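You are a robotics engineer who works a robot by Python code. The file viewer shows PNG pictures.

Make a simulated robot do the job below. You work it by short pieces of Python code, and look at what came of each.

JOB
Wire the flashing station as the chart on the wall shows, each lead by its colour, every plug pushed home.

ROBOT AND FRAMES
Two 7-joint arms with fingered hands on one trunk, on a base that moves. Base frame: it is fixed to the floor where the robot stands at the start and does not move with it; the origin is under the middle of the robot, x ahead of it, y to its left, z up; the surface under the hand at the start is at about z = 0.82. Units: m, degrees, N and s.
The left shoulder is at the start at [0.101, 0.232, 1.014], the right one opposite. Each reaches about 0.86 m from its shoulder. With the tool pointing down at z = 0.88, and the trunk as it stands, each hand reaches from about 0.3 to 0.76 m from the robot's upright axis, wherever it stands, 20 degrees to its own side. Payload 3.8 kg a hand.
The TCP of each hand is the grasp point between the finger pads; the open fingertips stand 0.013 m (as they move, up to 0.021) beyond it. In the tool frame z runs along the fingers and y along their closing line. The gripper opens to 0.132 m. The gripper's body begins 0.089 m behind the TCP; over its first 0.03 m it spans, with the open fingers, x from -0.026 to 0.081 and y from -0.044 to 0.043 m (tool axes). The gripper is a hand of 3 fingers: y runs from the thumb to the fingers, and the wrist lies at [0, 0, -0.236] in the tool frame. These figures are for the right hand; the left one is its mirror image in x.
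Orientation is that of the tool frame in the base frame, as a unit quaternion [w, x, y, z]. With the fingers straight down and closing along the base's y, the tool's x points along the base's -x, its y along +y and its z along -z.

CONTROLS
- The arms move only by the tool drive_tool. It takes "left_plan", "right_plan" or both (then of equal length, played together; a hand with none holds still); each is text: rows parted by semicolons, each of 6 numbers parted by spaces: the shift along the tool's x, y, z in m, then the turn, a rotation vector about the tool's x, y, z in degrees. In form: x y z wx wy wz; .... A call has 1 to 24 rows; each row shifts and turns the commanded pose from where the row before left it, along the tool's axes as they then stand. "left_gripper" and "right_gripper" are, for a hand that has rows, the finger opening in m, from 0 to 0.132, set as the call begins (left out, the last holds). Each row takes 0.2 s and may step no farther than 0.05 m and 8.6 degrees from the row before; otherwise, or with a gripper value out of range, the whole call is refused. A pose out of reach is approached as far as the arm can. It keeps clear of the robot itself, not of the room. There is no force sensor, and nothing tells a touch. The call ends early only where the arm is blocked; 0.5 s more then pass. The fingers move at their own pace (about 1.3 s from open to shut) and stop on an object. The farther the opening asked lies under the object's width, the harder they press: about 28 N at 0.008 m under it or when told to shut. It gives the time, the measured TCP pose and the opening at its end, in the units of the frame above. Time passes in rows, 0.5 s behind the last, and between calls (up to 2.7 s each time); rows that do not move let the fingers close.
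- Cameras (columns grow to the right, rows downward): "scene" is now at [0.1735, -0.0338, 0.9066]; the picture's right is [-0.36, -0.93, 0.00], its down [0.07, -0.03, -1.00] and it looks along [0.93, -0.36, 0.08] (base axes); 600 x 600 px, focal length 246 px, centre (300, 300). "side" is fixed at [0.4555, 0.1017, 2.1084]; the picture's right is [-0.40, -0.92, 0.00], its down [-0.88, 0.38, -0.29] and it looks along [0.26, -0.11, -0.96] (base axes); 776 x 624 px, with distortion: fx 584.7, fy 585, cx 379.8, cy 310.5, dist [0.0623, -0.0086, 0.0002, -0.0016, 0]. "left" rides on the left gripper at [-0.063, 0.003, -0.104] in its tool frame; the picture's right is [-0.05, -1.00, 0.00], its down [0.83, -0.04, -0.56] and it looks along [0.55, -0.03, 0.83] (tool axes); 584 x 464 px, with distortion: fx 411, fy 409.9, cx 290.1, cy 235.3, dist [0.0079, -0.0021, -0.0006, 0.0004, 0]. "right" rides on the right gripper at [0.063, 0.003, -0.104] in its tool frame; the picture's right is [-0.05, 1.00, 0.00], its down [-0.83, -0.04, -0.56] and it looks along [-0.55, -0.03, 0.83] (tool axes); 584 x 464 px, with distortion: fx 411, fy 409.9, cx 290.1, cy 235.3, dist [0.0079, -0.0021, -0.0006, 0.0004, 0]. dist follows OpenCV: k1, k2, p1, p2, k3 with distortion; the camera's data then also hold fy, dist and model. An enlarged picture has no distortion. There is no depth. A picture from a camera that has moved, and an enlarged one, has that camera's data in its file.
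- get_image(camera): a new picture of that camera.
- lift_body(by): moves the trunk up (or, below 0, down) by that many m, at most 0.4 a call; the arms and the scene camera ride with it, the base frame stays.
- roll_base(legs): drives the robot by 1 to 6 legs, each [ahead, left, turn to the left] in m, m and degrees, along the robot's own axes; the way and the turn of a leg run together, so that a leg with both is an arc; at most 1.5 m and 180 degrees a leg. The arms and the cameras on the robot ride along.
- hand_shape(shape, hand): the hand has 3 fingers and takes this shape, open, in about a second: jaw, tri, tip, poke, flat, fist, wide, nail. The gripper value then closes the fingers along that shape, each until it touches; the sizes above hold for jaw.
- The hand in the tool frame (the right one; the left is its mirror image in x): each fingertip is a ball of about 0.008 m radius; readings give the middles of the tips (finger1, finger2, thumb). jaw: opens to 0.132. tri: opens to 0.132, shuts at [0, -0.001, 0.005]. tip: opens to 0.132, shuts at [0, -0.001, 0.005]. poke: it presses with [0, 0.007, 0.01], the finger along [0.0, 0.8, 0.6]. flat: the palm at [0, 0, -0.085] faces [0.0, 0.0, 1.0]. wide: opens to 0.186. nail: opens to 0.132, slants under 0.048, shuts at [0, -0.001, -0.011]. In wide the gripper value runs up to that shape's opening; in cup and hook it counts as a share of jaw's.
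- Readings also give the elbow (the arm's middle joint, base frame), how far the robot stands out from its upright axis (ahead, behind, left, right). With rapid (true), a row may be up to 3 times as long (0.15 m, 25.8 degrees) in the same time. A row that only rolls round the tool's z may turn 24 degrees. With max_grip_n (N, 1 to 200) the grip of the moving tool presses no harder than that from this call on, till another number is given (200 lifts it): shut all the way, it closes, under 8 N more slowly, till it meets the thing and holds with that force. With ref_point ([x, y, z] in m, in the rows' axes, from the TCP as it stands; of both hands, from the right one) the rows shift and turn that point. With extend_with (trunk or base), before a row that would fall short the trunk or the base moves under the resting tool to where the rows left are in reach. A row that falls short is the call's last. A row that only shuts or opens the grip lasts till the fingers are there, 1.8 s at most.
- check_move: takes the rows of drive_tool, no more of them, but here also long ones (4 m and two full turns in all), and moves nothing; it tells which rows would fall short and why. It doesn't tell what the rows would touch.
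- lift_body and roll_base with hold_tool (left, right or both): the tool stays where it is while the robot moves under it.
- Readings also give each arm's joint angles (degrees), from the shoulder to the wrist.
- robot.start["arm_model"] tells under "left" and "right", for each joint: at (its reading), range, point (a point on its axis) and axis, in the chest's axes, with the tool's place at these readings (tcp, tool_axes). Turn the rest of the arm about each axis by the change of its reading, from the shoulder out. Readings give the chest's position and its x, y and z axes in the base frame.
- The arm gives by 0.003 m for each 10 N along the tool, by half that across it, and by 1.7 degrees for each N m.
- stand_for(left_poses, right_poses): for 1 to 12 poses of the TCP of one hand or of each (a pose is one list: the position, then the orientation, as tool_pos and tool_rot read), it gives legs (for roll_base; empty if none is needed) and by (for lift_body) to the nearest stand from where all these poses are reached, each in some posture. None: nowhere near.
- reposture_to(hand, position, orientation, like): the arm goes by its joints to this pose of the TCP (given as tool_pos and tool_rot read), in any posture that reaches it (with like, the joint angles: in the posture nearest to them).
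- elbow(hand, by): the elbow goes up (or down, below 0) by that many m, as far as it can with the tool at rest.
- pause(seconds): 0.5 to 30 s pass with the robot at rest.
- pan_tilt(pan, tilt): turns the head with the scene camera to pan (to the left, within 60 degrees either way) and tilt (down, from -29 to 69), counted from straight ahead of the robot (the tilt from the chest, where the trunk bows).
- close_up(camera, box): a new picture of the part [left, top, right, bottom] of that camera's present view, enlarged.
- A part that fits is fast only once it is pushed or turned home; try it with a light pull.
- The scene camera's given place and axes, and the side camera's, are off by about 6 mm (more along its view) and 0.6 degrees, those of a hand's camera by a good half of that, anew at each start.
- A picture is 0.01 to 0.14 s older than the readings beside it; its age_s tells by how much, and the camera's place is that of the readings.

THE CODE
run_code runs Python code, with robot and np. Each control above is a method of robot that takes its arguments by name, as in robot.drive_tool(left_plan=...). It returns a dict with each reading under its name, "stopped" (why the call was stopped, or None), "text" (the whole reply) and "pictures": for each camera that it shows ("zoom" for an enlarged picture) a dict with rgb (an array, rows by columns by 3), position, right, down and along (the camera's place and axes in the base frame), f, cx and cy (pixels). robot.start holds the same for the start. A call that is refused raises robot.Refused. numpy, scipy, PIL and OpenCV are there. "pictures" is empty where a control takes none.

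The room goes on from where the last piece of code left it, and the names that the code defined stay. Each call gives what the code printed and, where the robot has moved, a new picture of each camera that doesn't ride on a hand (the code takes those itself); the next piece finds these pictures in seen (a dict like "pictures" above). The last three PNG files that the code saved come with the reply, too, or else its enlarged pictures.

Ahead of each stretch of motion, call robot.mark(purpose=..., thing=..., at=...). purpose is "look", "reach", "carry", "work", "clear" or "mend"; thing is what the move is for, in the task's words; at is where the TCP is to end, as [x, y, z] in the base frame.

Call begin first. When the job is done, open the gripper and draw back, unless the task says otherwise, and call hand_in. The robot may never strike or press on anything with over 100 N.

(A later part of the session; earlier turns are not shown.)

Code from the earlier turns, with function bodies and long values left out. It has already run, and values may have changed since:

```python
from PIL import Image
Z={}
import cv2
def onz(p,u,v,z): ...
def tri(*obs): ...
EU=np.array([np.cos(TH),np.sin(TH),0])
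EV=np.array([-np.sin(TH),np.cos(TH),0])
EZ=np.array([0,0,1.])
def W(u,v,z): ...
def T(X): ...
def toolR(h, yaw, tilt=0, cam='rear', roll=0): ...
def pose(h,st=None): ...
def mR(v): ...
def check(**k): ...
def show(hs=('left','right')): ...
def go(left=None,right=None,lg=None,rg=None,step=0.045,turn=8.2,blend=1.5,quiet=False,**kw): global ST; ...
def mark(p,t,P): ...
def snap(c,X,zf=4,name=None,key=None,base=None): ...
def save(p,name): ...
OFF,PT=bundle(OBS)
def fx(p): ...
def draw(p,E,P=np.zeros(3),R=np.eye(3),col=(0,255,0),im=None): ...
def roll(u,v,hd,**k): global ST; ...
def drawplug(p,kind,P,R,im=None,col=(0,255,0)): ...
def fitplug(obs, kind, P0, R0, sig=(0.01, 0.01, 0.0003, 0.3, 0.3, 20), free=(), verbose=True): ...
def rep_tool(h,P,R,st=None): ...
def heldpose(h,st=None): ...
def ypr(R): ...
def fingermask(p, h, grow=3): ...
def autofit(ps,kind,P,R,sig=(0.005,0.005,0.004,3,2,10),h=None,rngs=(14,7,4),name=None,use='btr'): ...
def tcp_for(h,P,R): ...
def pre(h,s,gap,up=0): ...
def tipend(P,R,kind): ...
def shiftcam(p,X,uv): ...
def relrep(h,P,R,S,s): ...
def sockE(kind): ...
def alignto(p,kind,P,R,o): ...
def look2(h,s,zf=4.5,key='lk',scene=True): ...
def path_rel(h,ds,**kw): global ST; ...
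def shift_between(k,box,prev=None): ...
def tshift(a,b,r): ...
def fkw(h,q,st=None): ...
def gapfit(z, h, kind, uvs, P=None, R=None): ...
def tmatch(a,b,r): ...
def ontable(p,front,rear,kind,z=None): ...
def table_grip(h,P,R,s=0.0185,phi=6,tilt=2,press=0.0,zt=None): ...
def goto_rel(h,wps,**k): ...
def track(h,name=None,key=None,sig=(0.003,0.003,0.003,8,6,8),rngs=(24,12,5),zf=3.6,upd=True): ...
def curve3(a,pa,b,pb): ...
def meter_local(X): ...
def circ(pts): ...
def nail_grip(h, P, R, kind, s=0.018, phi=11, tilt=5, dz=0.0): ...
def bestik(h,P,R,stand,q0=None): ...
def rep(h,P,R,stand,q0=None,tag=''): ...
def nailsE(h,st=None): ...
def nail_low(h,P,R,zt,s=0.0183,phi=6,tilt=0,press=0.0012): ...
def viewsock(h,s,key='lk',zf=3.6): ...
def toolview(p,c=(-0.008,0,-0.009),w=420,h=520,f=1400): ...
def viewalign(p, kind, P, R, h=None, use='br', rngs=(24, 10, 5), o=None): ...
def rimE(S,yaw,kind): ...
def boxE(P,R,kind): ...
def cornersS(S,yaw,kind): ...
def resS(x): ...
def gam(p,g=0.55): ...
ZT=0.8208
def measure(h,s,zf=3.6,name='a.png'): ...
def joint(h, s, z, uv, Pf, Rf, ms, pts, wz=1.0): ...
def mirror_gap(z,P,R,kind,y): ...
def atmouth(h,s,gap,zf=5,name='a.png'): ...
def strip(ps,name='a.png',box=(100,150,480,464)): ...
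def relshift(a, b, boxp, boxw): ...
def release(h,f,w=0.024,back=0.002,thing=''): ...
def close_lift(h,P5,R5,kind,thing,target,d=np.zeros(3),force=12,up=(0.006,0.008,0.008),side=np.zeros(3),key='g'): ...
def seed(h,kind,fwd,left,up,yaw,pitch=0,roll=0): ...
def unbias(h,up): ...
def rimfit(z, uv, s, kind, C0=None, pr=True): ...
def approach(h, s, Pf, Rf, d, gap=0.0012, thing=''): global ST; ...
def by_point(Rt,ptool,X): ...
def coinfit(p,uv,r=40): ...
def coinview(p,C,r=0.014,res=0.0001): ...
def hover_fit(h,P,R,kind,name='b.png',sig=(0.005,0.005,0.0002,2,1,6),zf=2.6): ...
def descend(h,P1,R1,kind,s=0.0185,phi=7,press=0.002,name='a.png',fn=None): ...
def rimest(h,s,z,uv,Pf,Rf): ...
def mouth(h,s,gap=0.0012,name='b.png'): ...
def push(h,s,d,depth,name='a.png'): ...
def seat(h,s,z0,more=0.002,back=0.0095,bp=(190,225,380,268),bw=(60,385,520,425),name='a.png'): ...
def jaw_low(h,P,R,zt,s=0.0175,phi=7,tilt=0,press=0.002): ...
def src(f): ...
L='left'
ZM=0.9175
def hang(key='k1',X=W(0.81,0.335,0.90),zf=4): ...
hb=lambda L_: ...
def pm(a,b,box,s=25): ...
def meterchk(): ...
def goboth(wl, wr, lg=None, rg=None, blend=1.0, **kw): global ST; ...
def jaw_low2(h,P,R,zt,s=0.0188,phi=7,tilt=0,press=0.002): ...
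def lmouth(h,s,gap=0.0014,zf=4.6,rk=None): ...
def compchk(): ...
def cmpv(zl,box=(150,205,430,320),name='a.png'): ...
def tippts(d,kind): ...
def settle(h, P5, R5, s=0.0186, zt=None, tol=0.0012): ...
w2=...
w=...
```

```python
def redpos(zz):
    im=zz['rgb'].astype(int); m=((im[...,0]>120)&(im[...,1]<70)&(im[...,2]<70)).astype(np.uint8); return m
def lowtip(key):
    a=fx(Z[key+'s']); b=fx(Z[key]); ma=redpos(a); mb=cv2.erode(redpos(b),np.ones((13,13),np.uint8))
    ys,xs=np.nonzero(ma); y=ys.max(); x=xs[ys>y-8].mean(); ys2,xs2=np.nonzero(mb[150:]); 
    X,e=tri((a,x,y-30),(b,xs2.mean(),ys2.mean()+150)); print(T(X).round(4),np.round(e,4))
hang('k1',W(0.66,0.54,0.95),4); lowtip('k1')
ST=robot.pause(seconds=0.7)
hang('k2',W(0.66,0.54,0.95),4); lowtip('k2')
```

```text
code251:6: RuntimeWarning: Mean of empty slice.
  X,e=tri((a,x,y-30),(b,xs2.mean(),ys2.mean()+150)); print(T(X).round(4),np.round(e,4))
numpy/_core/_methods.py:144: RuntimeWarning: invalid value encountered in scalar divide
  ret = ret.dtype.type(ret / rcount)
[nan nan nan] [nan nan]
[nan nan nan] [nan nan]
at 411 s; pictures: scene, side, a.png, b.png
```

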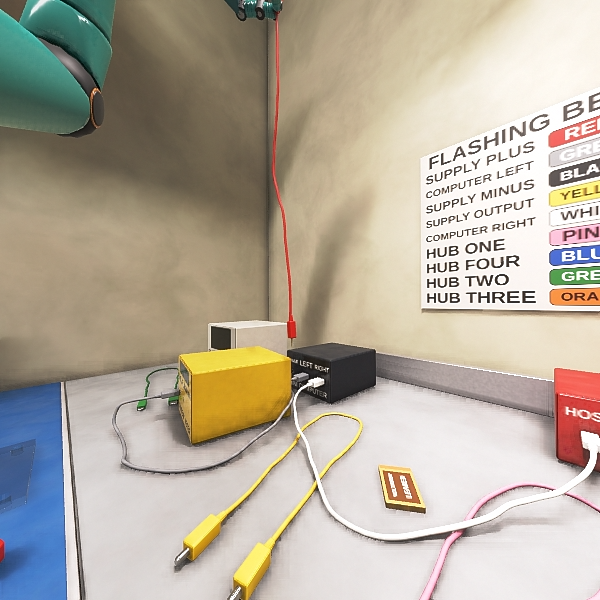

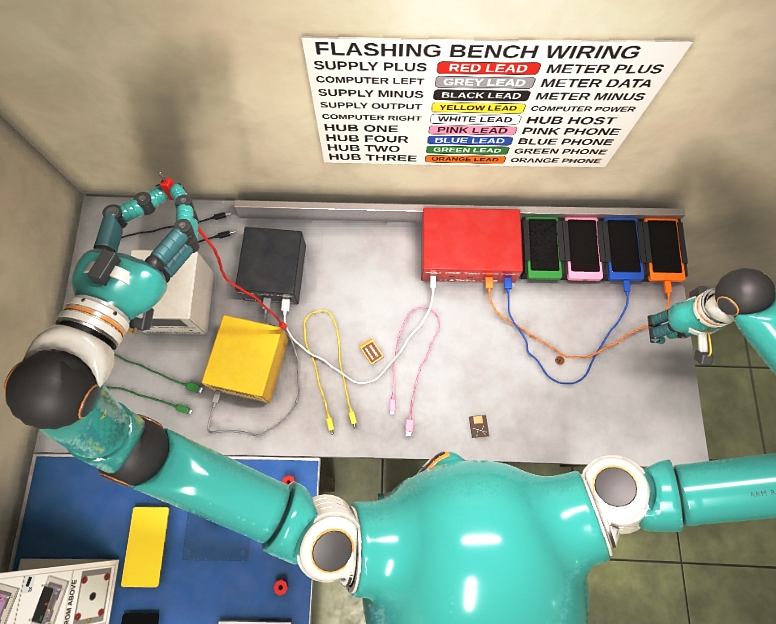

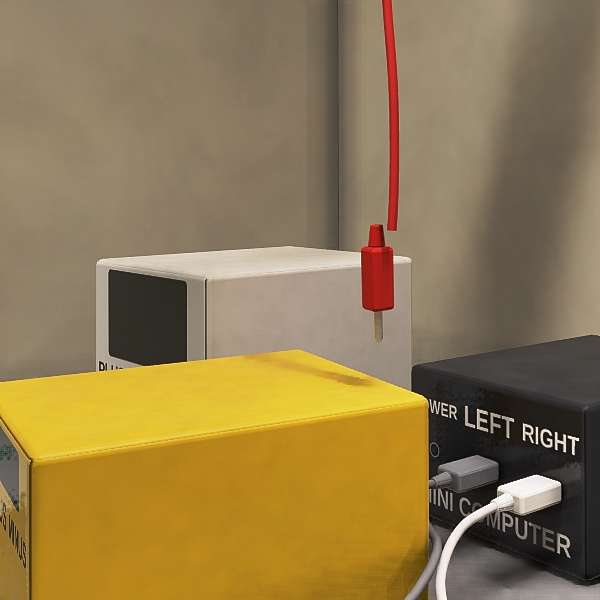

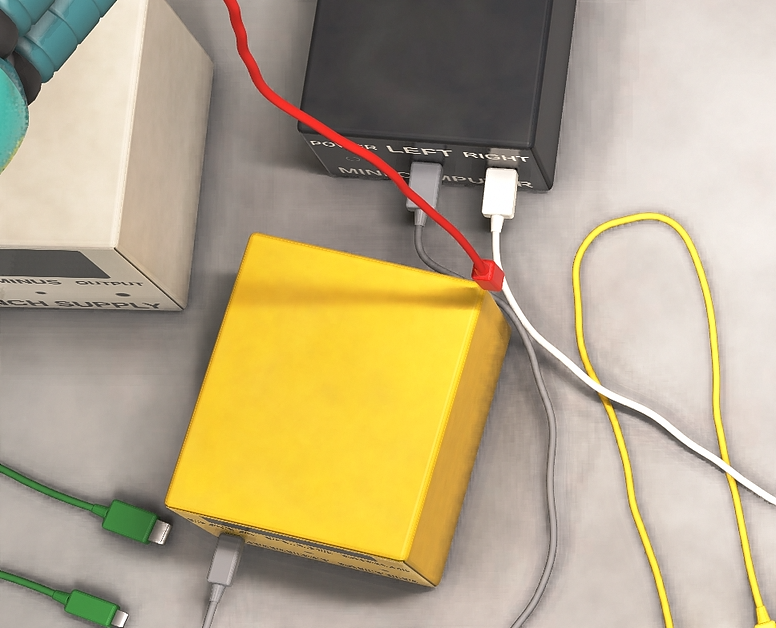

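```python
a=fx(Z['k2s']); b=fx(Z['k2'])
X,e=tri((a,377,226),(b,482,266)); print(T(X).round(4),e)
Xt=X-0.049*EZ; off=T(Xt-pose(L)[0]); print(off)
tip0=np.array([0.668,0.532]); hx=tip0-off[:2]; zt=ZM-off[2]; print(hx,zt)
w2=[(W(hx[0],hx[1],zt+0.004),toolR(L,-15,76),0.014),(W(hx[0]-0.033,hx[1]+0.058,zt-0.014),toolR(L,-12,74),0.016),(W(hx[0]-0.075,hx[1]+0.13,zt-0.07),toolR(L,-5,68),0.022)]
go(left=w2,blend=2.0)
hang('k3',W(0.64,0.57,0.93),4)
```

```text
[0.6702 0.4901 0.9893] [0.009651179966768274, 0.009651179966768187]
[-0.0057 -0.0355 -0.5701]
[0.6737 0.5675] 1.4876202451169454
rows 15 clock 417.5
left [0.5968 0.6974 1.4165] err [-1.9 -0.2 -1.1] mm 0.2 deg w 0.0033 q [108.5, 109.9, -15.5, 73.1, -75.3, 92.3, 84.7] elb [0.282 0.671 1.224] tips [[-0.0122, 0.0103, 0.0062], [0.0118, 0.0099, 0.0057], [-0.0007, -0.0108, 0.0042]]
at 418 s; pictures: scene, side, a.png, b.png
```

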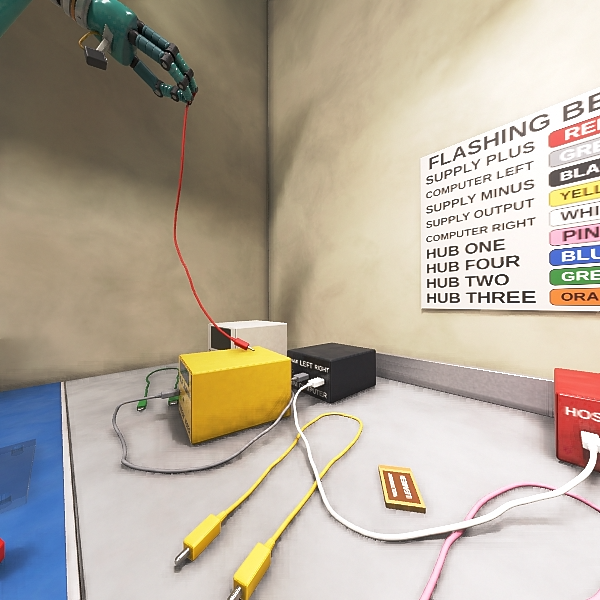

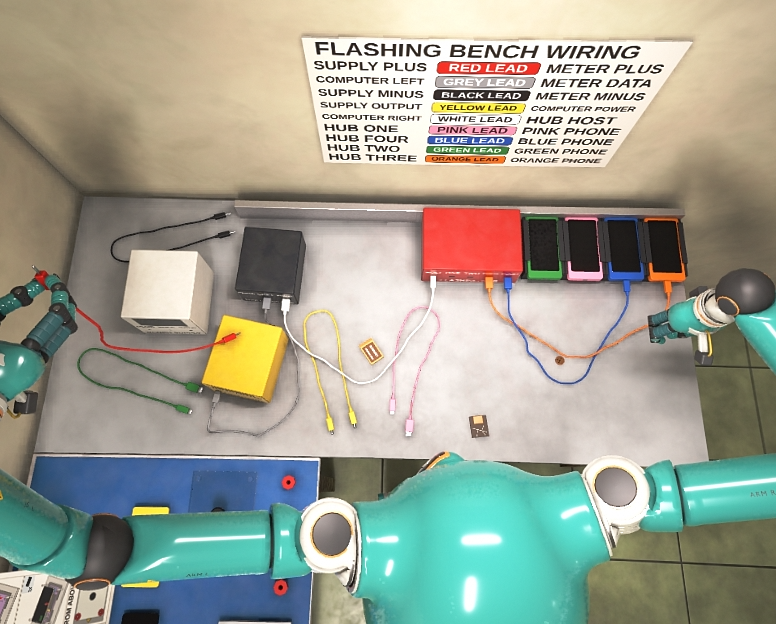

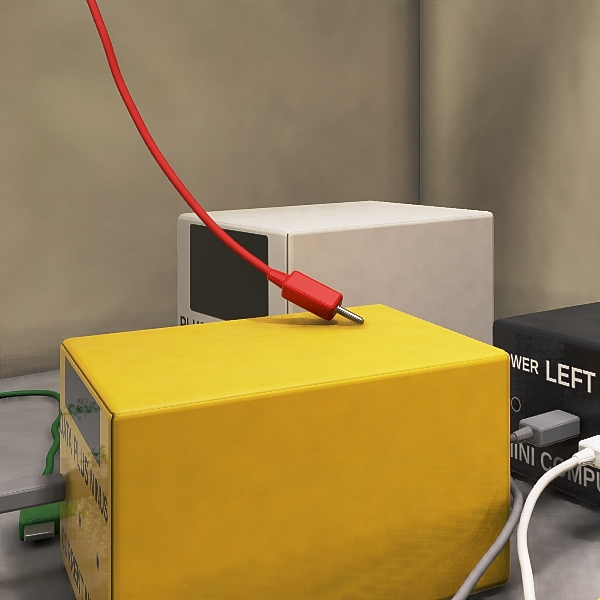

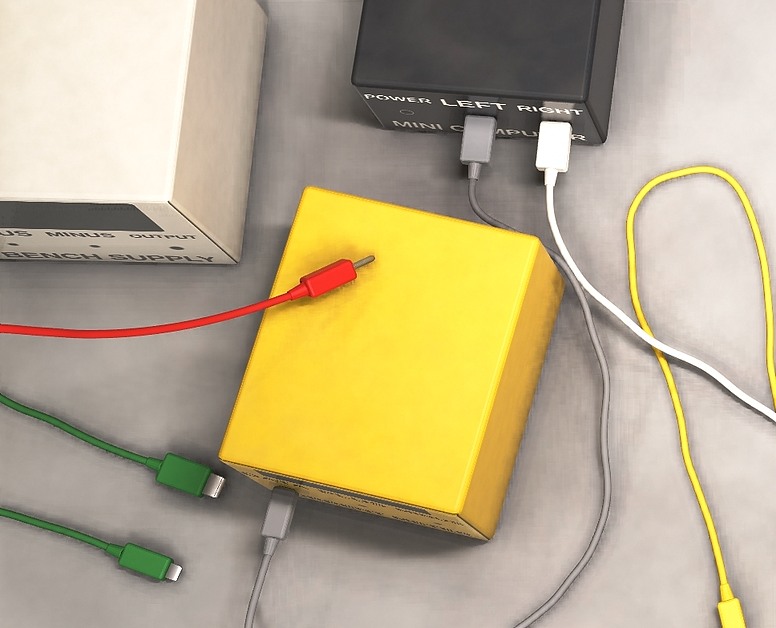

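```python
wa=[(W(0.565,0.63,1.385),toolR(L,-5,64),0.025),(W(0.50,0.60,1.31),toolR(L,0,54),0.025),(W(0.44,0.63,1.22),toolR(L,10,40),0.025)]
wb=[(W(0.45,0.74,1.10),toolR(L,15,22),0.03),(W(0.53,0.80,0.99),toolR(L,0,8),0.03),(pre(L,'splus',0.04)[0]+0.02*EZ,pre(L,'splus',0.04)[1],0.03),(*pre(L,'splus',0.012),0.014)]
check(left=wa+wb)
go(left=wa,blend=1.5)
hang('k3',W(0.60,0.59,0.93),3.2)
```

```text
N 31 every row is in reach
left fingertips at the last pose, as now bent (base frame): [[0.906, 0.445, 0.865], [0.926, 0.433, 0.864], [0.927, 0.457, 0.865]]
rows 14 clock 420.9
left [0.4396 0.63   1.2201] err [-0.4 -0.   0.1] mm 0.3 deg w 0.0024 q [130.1, 144.5, -48.8, 117.4, -59.6, 101.6, 105.4] elb [0.112 0.626 1.165] tips [[-0.0122, 0.0103, 0.0062], [0.012, 0.011, 0.0059], [0.0003, -0.0107, 0.005]]
at 421 s; pictures: scene, side, a.png, b.png
```

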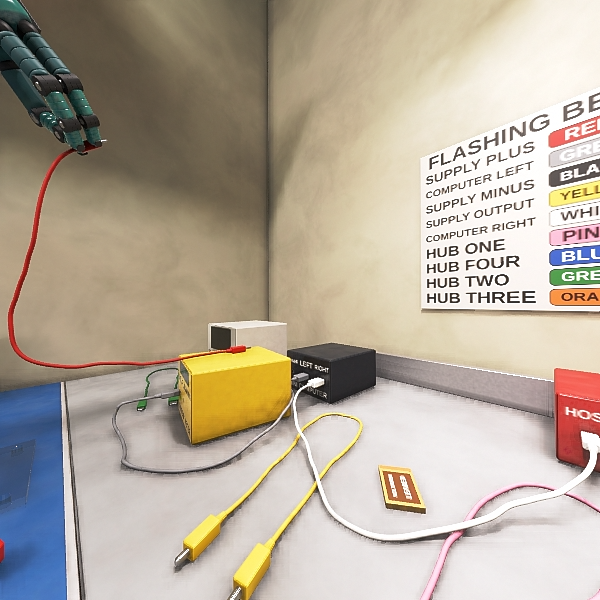

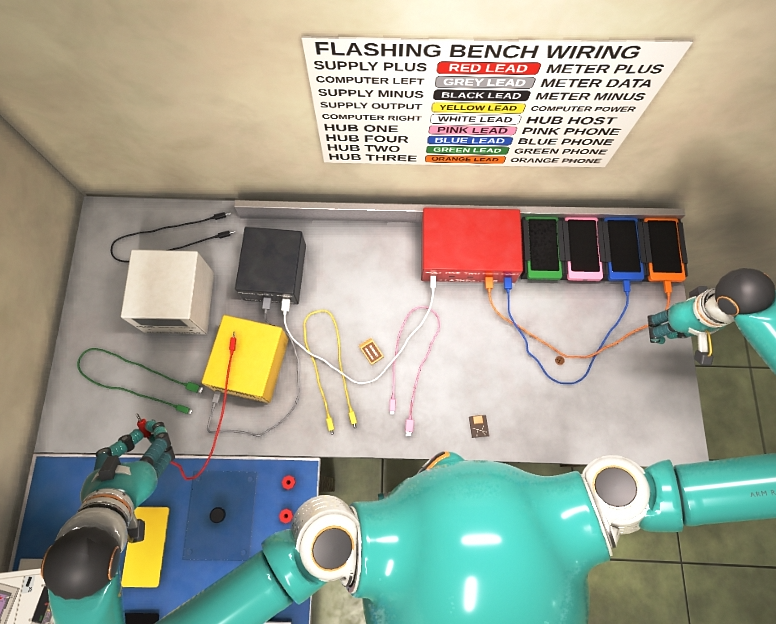

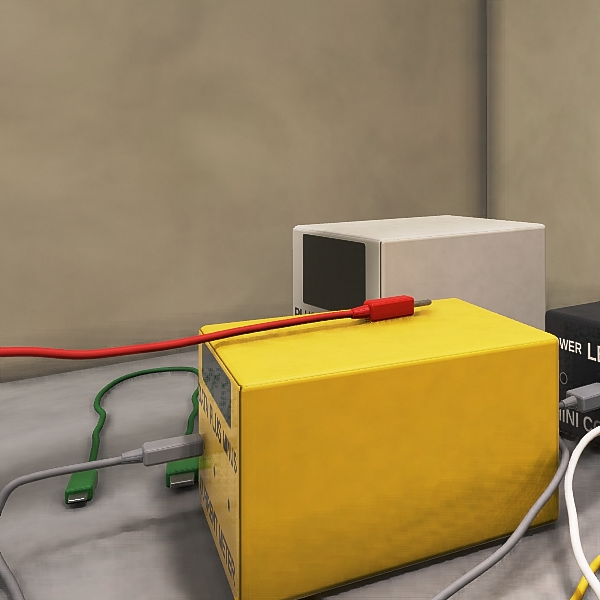

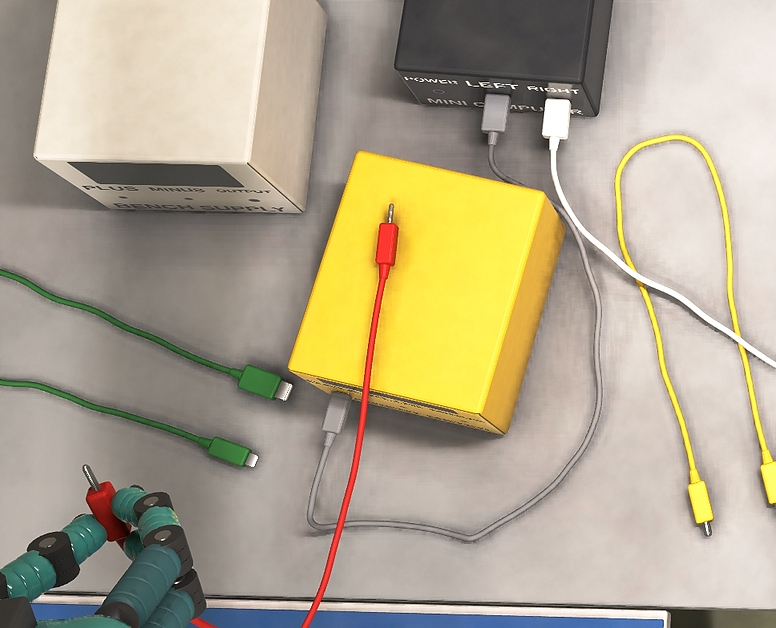

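```python
go(left=wb,blend=1.3)
P,R=heldpose(L); z=fx(snap(L,P+0.004*R[:,0],3.0,key='m1'))
g=gam(z,0.7); Image.fromarray(cv2.resize(g['rgb'],None,fx=2,fy=2,interpolation=cv2.INTER_CUBIC)).save('a.png')
zs=fx(snap('scene',W(0.60,0.66,0.89),3.2,key='m1s',name='b.png'))
zz=fx(snap('side',W(0.58,0.68,0.87),3,name='c.png'))
```

```text
rows 19 clock 425.3
left [0.6481 0.7917 0.8719] err [-1.1 -2.   1.5] mm 0.1 deg w 0.0026 q [107.9, 90.8, -105.1, 58.5, -62.9, 80.1, 60.0] elb [0.408 0.668 1.168] tips [[-0.0121, 0.0094, 0.0044], [0.012, 0.011, 0.0059], [0.0002, -0.0111, 0.0035]]
at 425 s; pictures: scene, side, a.png, b.png, c.png
```

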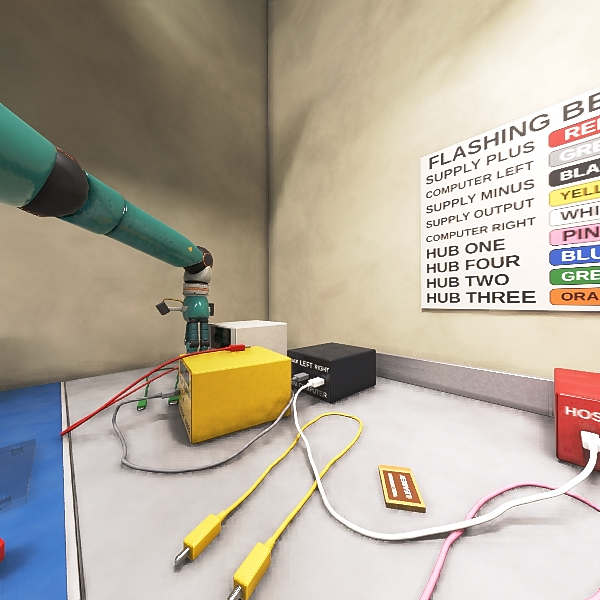

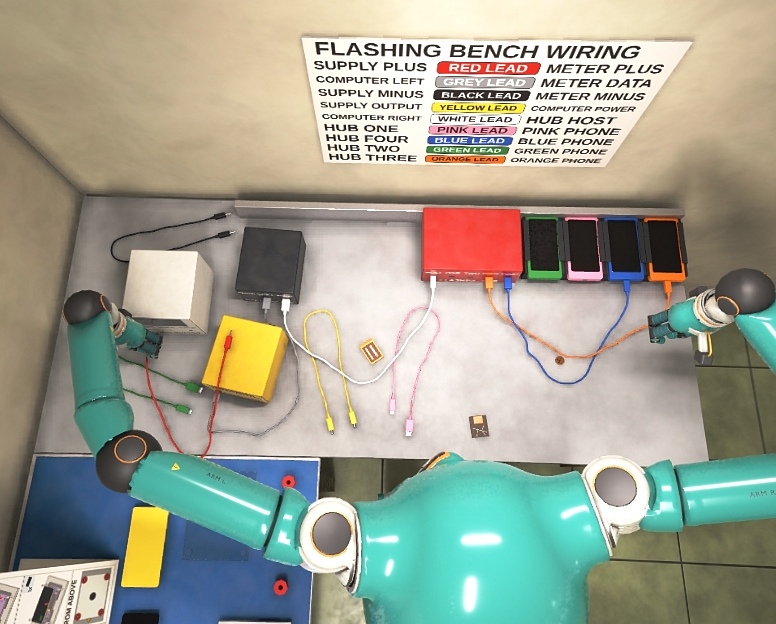

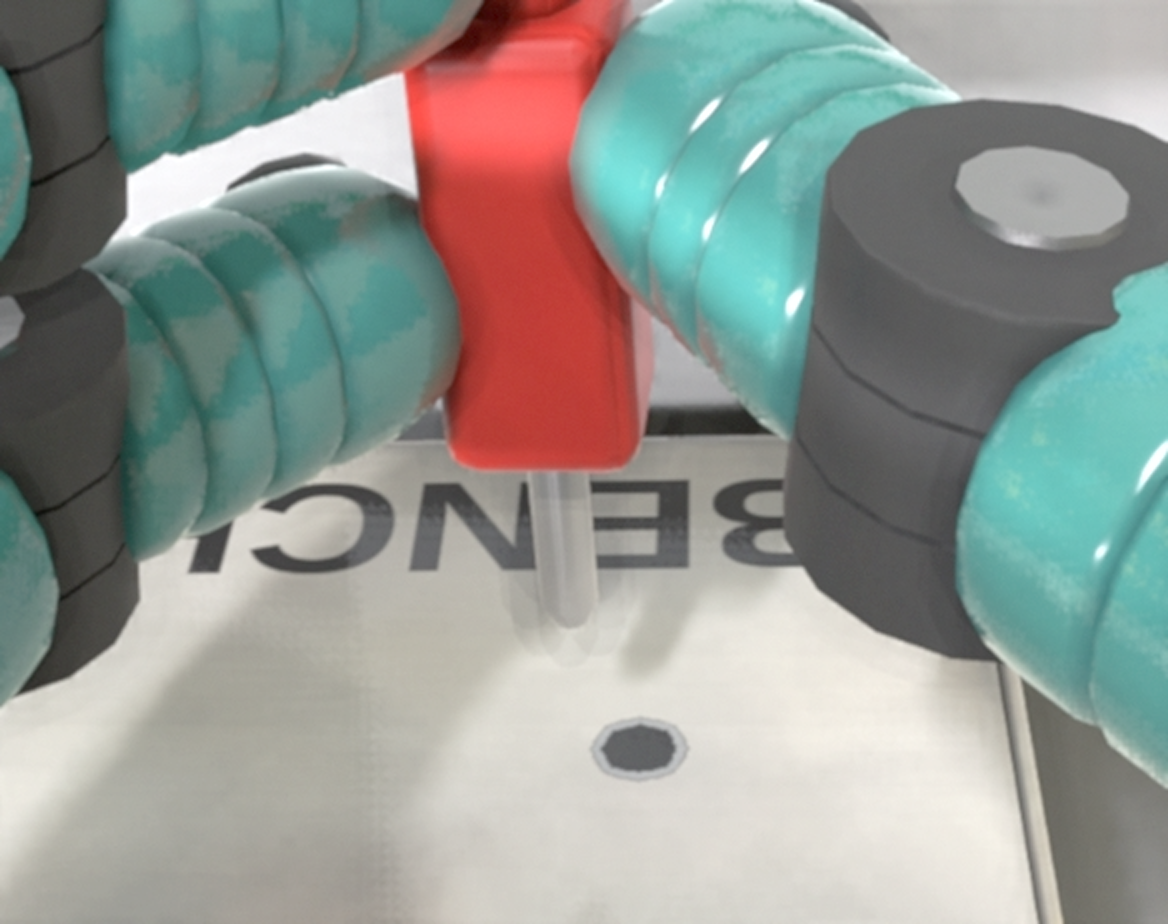

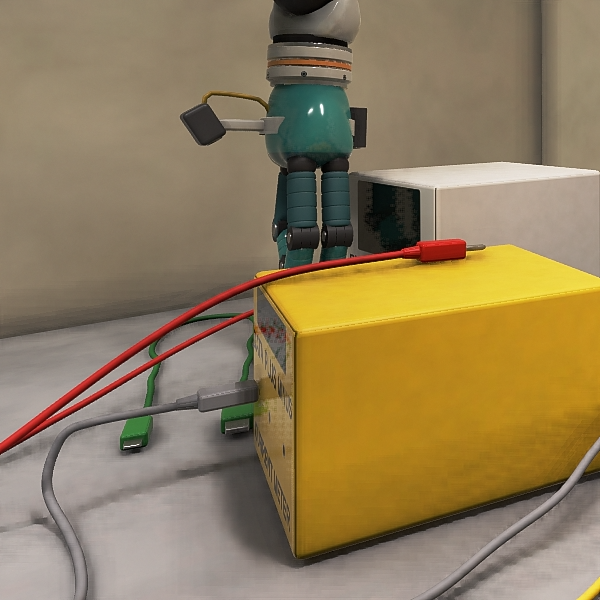

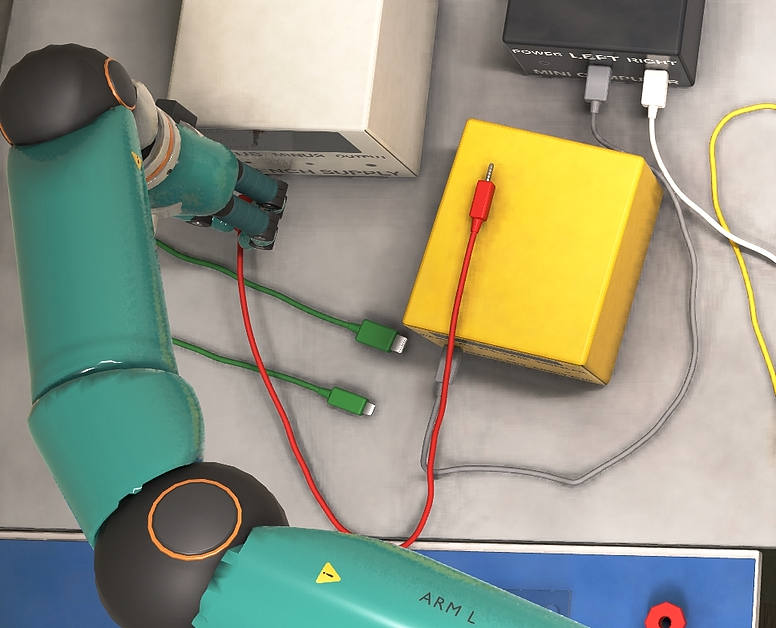

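```python
obs=[(z,{'b':hb([(406,80),(413,140),(418,195),(444,410),(449,445),(478,470),(520,472),(605,471),(641,440),(652,380),(651,330)]),'t':hb([(529,485),(536,560),(540,598),(570,628),(597,595),(592,520),(589,480)])})]
P,R=heldpose(L)
Pf,Rf,_=fitplug(obs,'B',P,R,sig=(0.003,0.003,0.001,15,5,5)); p_,r_=rep_tool(L,Pf,Rf); print(ypr(Rf).round(1))
uv=np.array([640,749])/2
X=onz(z,*uv,0.861); print(T(X).round(4)); d=relrep(L,Pf,Rf,X,'splus')
dist=(X-z['position'])@z['along']; print('rim width mm',(689-591)/2*dist/z['f']*1000,'hole',(675-604)/2*dist/z['f']*1000)
for q in [(650,435),(785,433),(400,440)]: print('base',T(onz(z,q[0]/2,q[1]/2,ZT+0.001)).round(4))
g=gam(z,0.7); save(draw(g,rimE(X,0,'B'),im=drawplug(g,'B',Pf,Rf)),'a.png')
g3=fx(Z['k3'])
for q in [(121,197),(186,199),(253,201)]: print('side',T(onz(g3,*q,0.861)).round(4))
```

```text
fit dx [ 2.03  0.01 -0.42] [ 3.1 -0.9  0.8] sd [0.74 0.11 1.01] [1.4 1.1 0.4] {} res px [-0.1 -0.2  0.4 -0.5 -1.  -0.5  0.5  0.1 -1.3  0.  -0.  -1.  -1.   1.3 -0.6  1.3 -1.2 -1.1]
in hand: front face fwd/left/up mm [20.99  1.96 -8.57] yaw/pitch(down+)/roll [ 7.3 -4.6  6.1]
[ 0.8 -1.   3.1]
[0.6938 0.7945 0.861 ]
socket from tip: ahead/left/up mm [11.42  3.66 -1.3 ] plug yaw/pitch/roll [ 0.8 -1.   3.1]
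rim width mm 6.185341227595127 hole 4.4812166036658585
base [0.6963 0.7943 0.8218]
base [0.6964 0.8047 0.8218]
base [0.6963 0.7748 0.8218]
side [0.6934 0.7935 0.861 ]
side [0.6929 0.749  0.861 ]
side [0.6924 0.7032 0.861 ]
at 425 s; pictures: a.png
```

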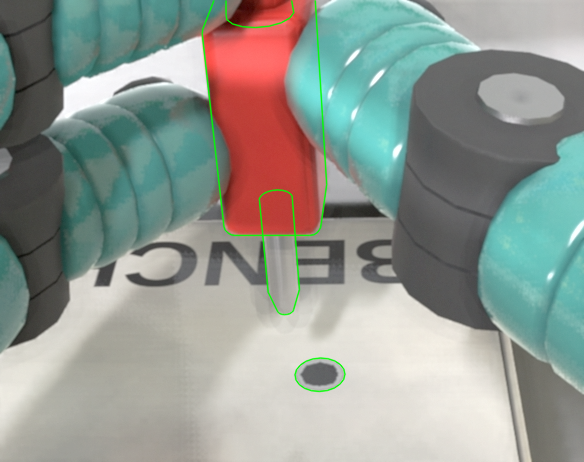

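```python
z_pre=z; shadow_pre=np.array([643,672])/2; tip_pre=tipend(Pf,Rf,'B')
S=approach(L,'splus',Pf,Rf,np.array([0.0116,0.0036,-0.0014]),gap=0.002,thing='red lead, first plug')
def look2(h,zf=4.6,gm=0.8,ahead=0.006):
    P,R=heldpose(h); z=fx(snap(h,P+ahead*R[:,0],zf,key='m1'))
    g=gam(z,gm); Image.fromarray(cv2.resize(g['rgb'],None,fx=2,fy=2,interpolation=cv2.INTER_CUBIC)).save('a.png'); return z,P,R
z,P,R=look2(L,gm=1.3)
```

```text
left [0.6581 0.7965 0.8689] err [-0.9 -1.8 -0.6] mm 0.2 deg w 0.0026 q [105.1, 85.0, -104.1, 46.5, -58.4, 84.7, 53.1] elb [0.433 0.659 1.157] tips [[-0.0121, 0.0094, 0.0044], [0.012, 0.011, 0.0059], [0.0002, -0.0111, 0.0035]]
at 426 s; pictures: scene, side, a.png
```

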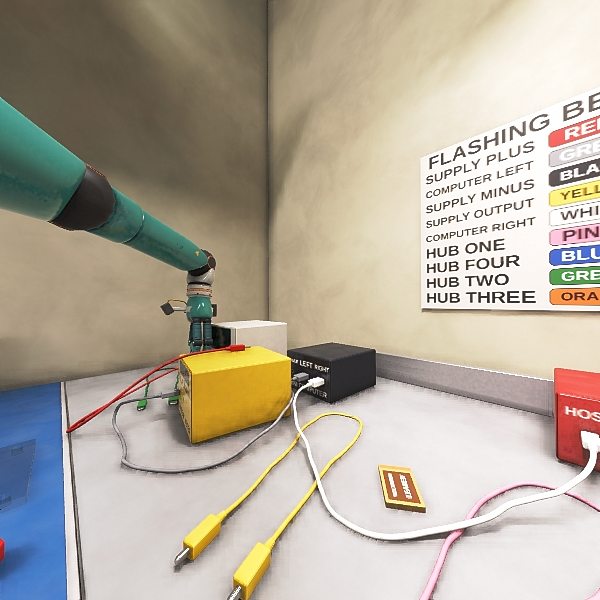

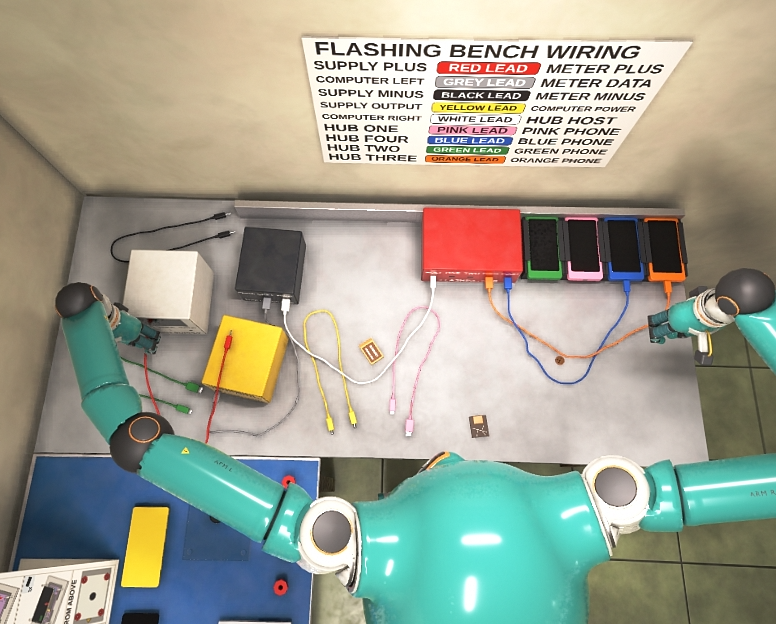

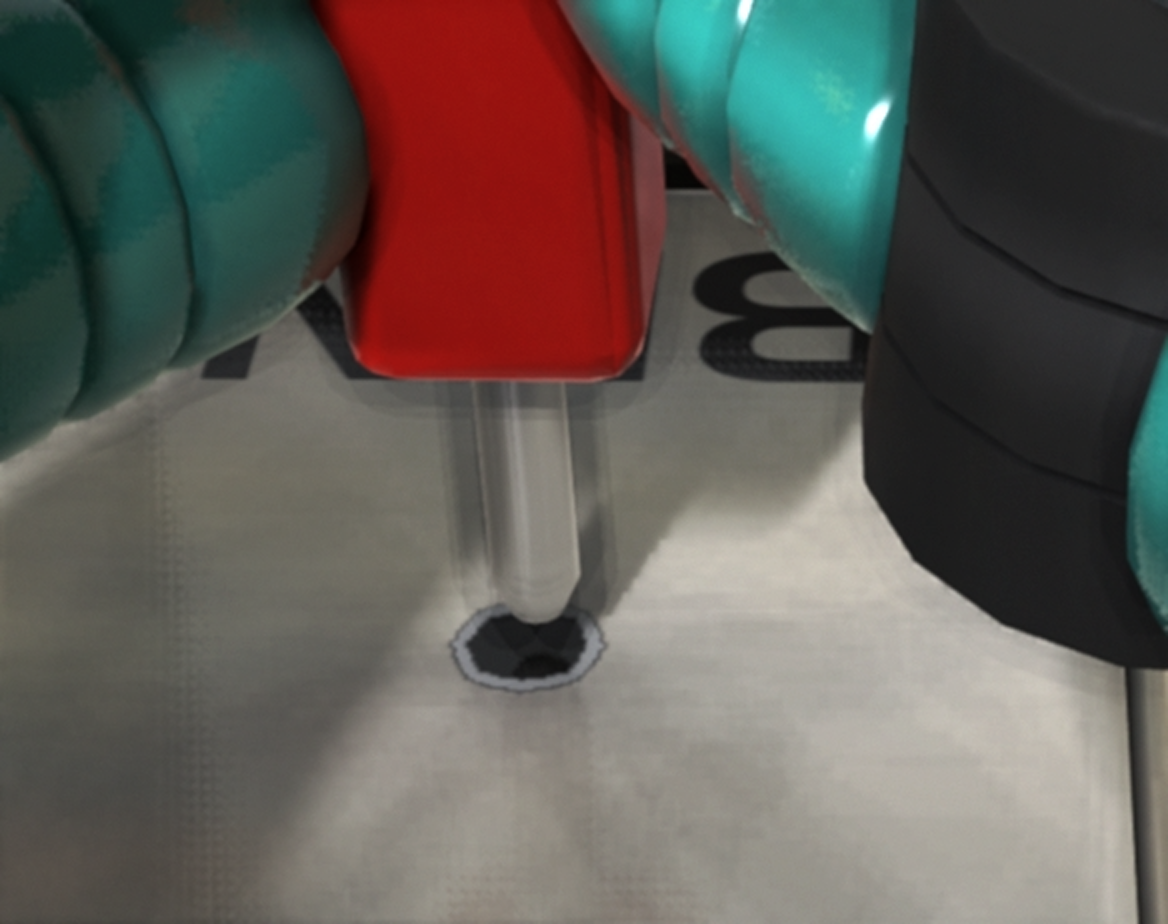

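```python
Z['sup0']=snap('side',W(0.74,0.74,0.90),5,key='sup0')
def supchk():
    zz=snap('side',W(0.74,0.74,0.90),5); print('supply px (2.4/mm)',[pm(Z['sup0']['rgb'],zz['rgb'],box) for box in [(470,400,560,480),(480,120,580,200)]]); return zz
z0=push(L,'splus',np.array([0.002,-0.0006,0.0003]),0.018)
save(supchk(),'b.png')
```

```text
left [0.6728 0.7978 0.87  ] err [-6.2  0.1  0.2] mm 0.2 deg w 0.0027 q [104.0, 80.2, -103.4, 38.7, -57.7, 86.8, 50.6] elb [0.457 0.647 1.142] tips [[-0.0115, 0.0102, 0.0055], [0.012, 0.0118, 0.0066], [-0.0001, -0.0101, 0.0034]]
supply px (2.4/mm) [(np.int64(0), np.int64(0), 0.99), (np.int64(0), np.int64(0), 1.0)]
at 428 s; pictures: scene, side, a.png, b.png
```

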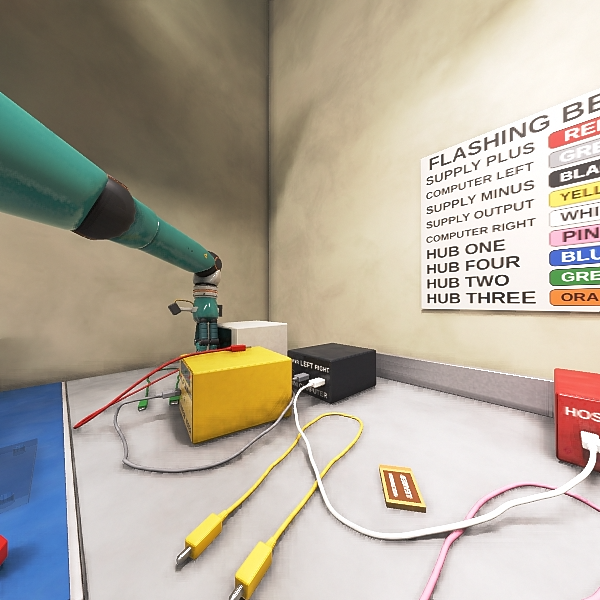

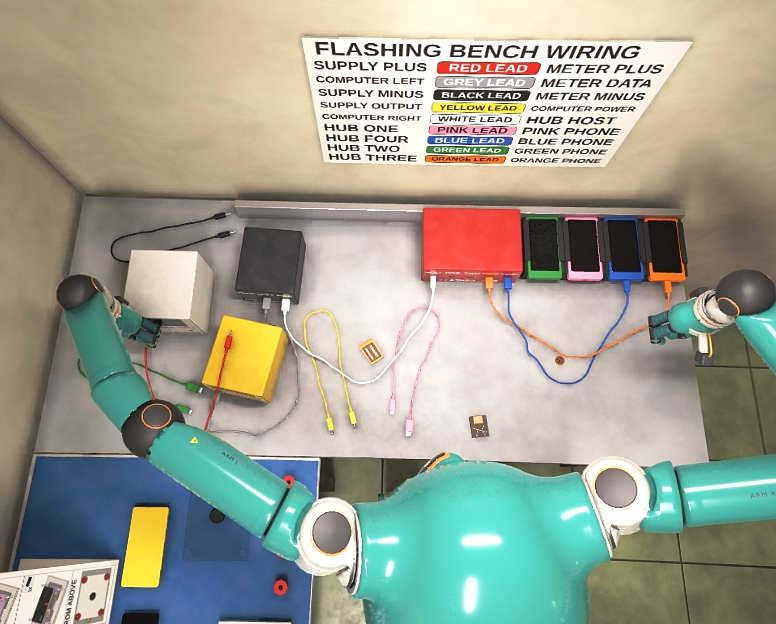

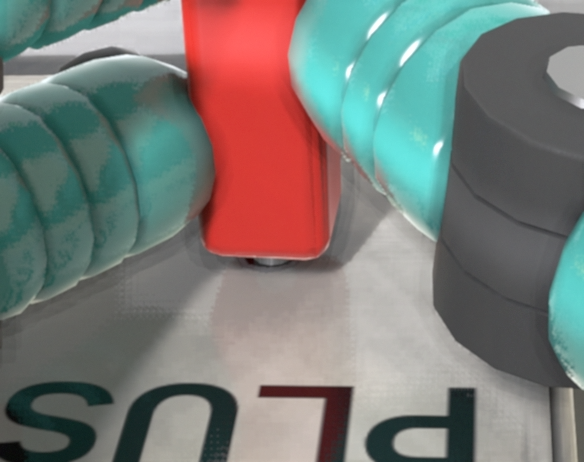

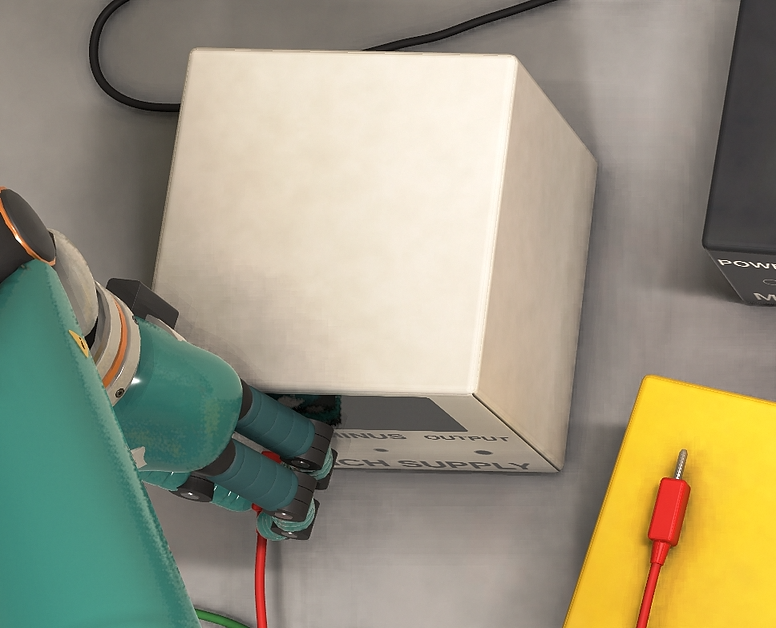

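```python
path_rel(L,[0.0025*EU,0.002*EU]); show((L,)); z1,_=viewsock(L,'splus',zf=4); supchk()
cmpv([z0,z1]); print(relshift(z0,z1,(210,215,325,256),(20,375,470,455)))
```

```text
left [0.6776 0.8006 0.8706] err [-5.9  3.   0.8] mm 0.5 deg w 0.0023 q [103.6, 79.1, -103.0, 36.3, -57.3, 87.0, 49.1] elb [0.462 0.646 1.139] tips [[-0.0115, 0.0102, 0.0055], [0.012, 0.0118, 0.0066], [-0.0001, -0.0101, 0.0034]]
supply px (2.4/mm) [(np.int64(-8), np.int64(-2), 0.91), (np.int64(1), np.int64(-3), 0.99)]
[(np.int64(0), np.int64(0), 0.96), (np.int64(3), np.int64(-10), 0.97)]
at 429 s; pictures: scene, side, a.png
```

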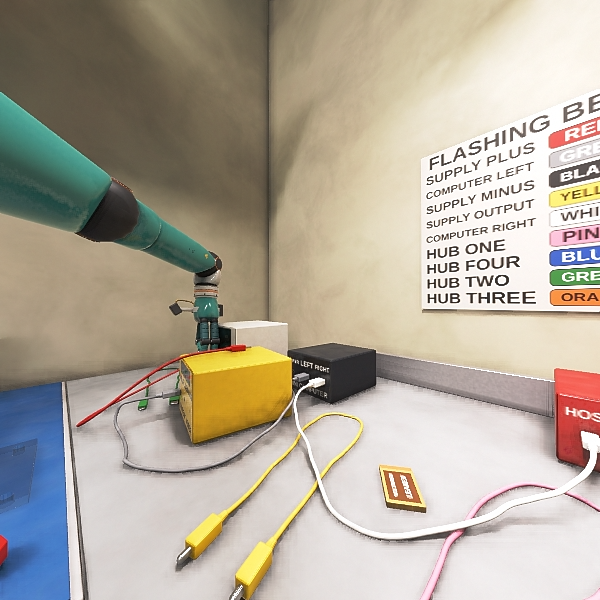

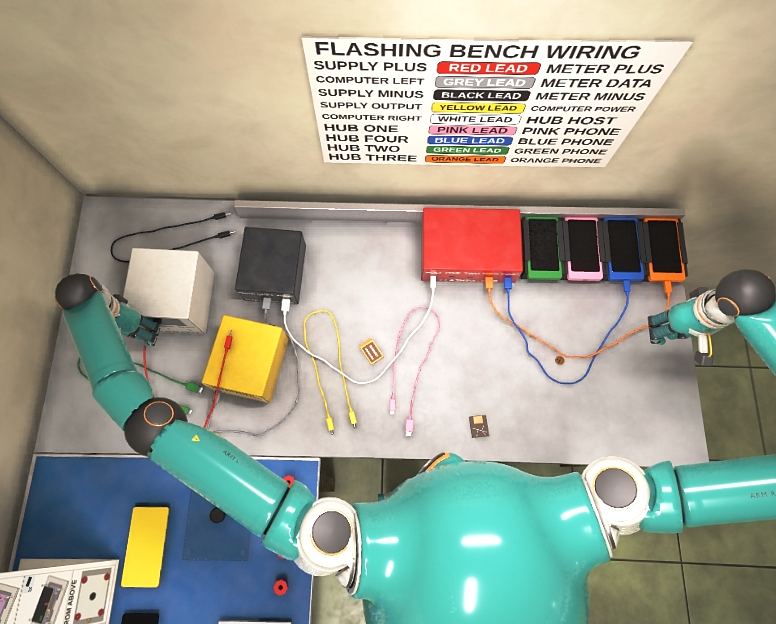

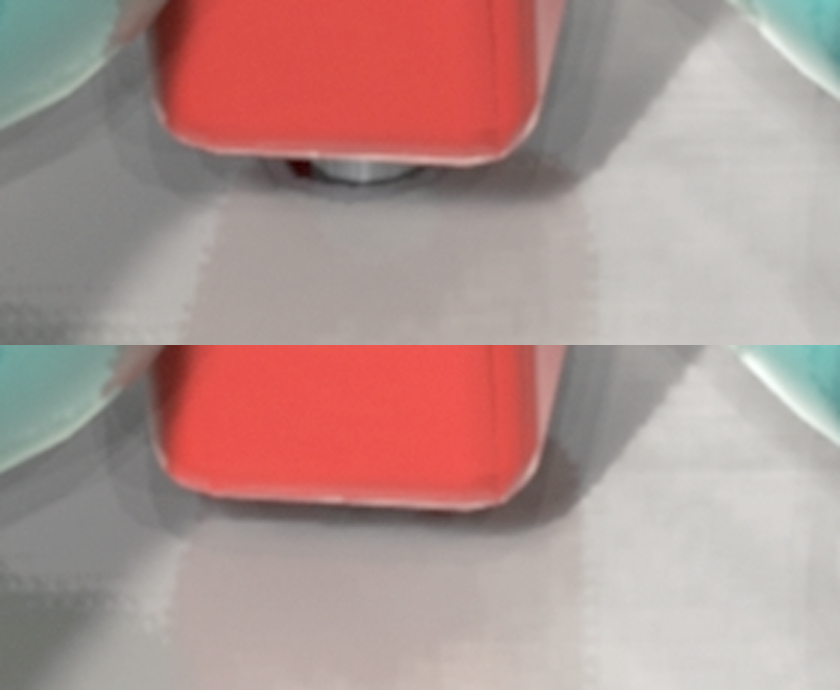

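```python
P,R=heldpose(L,z0['st'])
Pa,Ra=autofit(z0,'B',P,R,h=L,sig=(0.002,0.002,0.0005,6,2,3),rngs=(14,8,5),use='b',name='b.png'); rep_tool(L,Pa,Ra,z0['st'])
gapfit(z0,L,'B',[(270,268.5),(272,268.5)],Pa,Ra)
im=np.vstack([cv2.resize(zz['rgb'][225:325,170:390],None,fx=4,fy=4,interpolation=cv2.INTER_CUBIC) for zz in (z0,z1)]).astype(float)
im=np.clip((im-90)*2.6,0,255).astype(np.uint8); Image.fromarray(im).save('a.png')
zz=snap('side',W(0.70,0.76,0.88),6,name='c.png')
```

```text
auto dx [-0.21 -0.17  0.1 ] [5.2 0.4 1.5] sd [0.38 0.15 0.49] [1.9 1.9 0.7] n 32 in 23
in hand: front face fwd/left/up mm [20.8   1.75 -8.51] yaw/pitch(down+)/roll [ 8.8 -4.5 11.1]
gap mm 1.97 [ 0. -0.]
at 429 s; pictures: b.png, a.png, c.png
```

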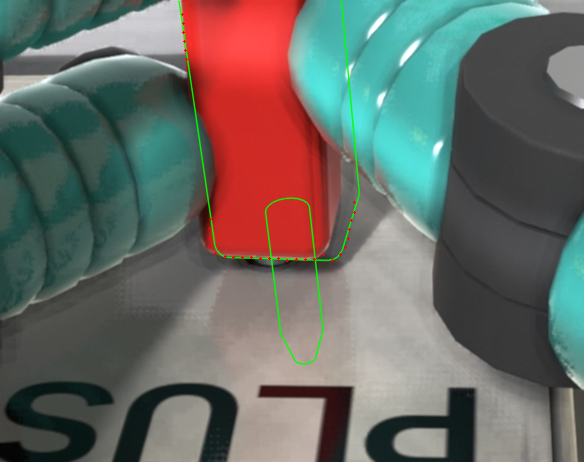

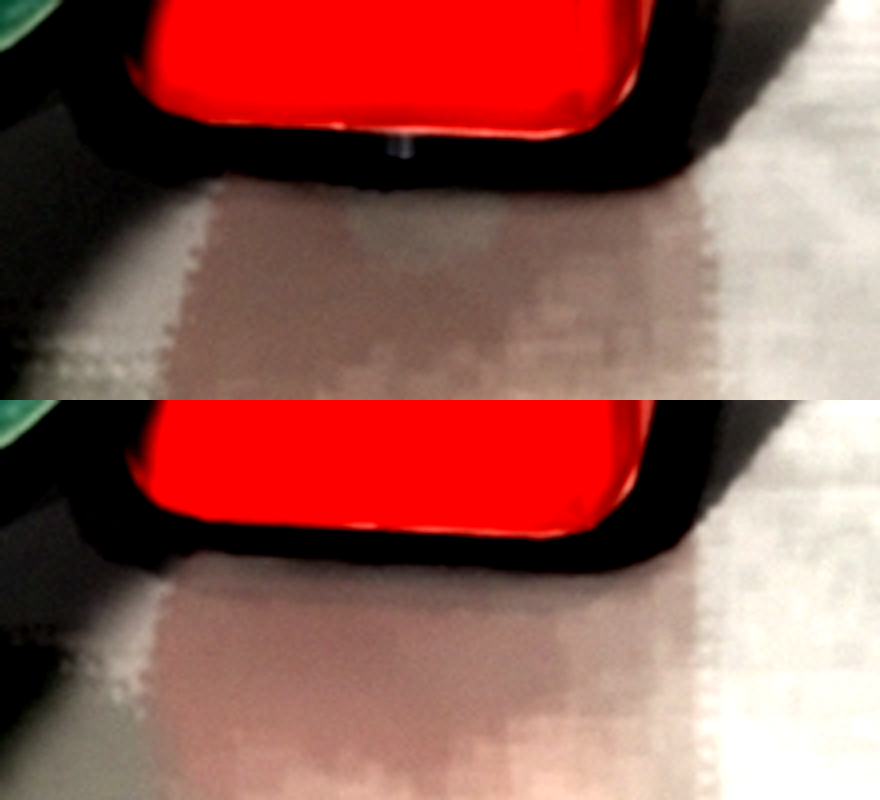

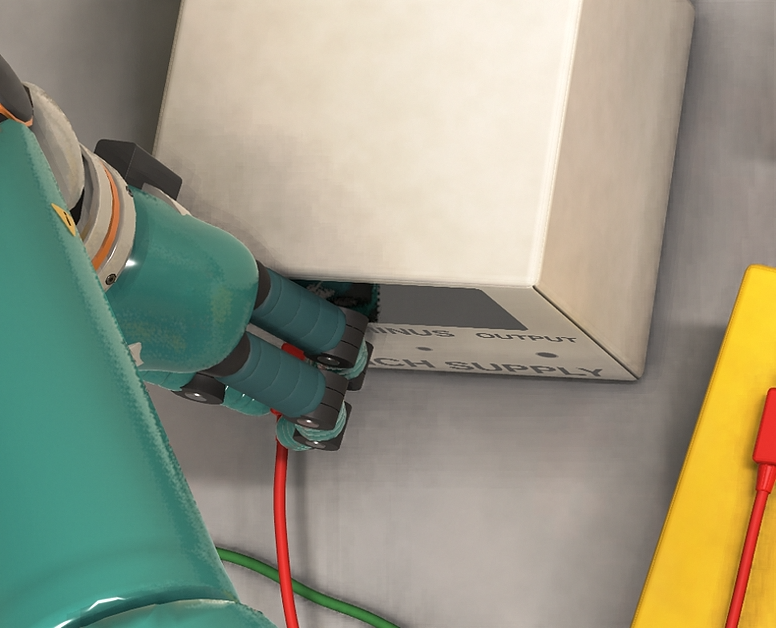

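```python
path_rel(L,[0.0012*EU-0.003*EV,0.0018*EU-0.0015*EV]); show((L,)); z2,_=viewsock(L,'splus',zf=4); supchk()
print(relshift(z1,z2,(210,215,325,256),(20,365,470,445)))
def cmpc(zl,box=(170,225,390,325),lo=60,g=2.0,name='a.png'):
    x0,y0,x1,y1=box
    im=np.vstack([cv2.resize(zz['rgb'][y0:y1,x0:x1],None,fx=4,fy=4,interpolation=cv2.INTER_CUBIC) for zz in zl]).astype(float)
    Image.fromarray(np.clip((im-lo)*g,0,255).astype(np.uint8)).save(name)
cmpc([z1,z2]); save(z2,'b.png')
```

```text
left [0.6789 0.8001 0.8694] err [-7.5  6.9 -0.4] mm 0.7 deg w 0.0021 q [103.6, 79.2, -102.8, 36.6, -57.3, 86.9, 49.5] elb [0.46  0.645 1.143] tips [[-0.0115, 0.0102, 0.0055], [0.0118, 0.0108, 0.0061], [-0.0001, -0.0101, 0.0034]]
supply px (2.4/mm) [(np.int64(-9), np.int64(-3), 0.89), (np.int64(1), np.int64(-4), 0.99)]
[(np.int64(9), np.int64(-1), 0.97), (np.int64(17), np.int64(-1), 0.98)]
at 430 s; pictures: scene, side, a.png, b.png
```

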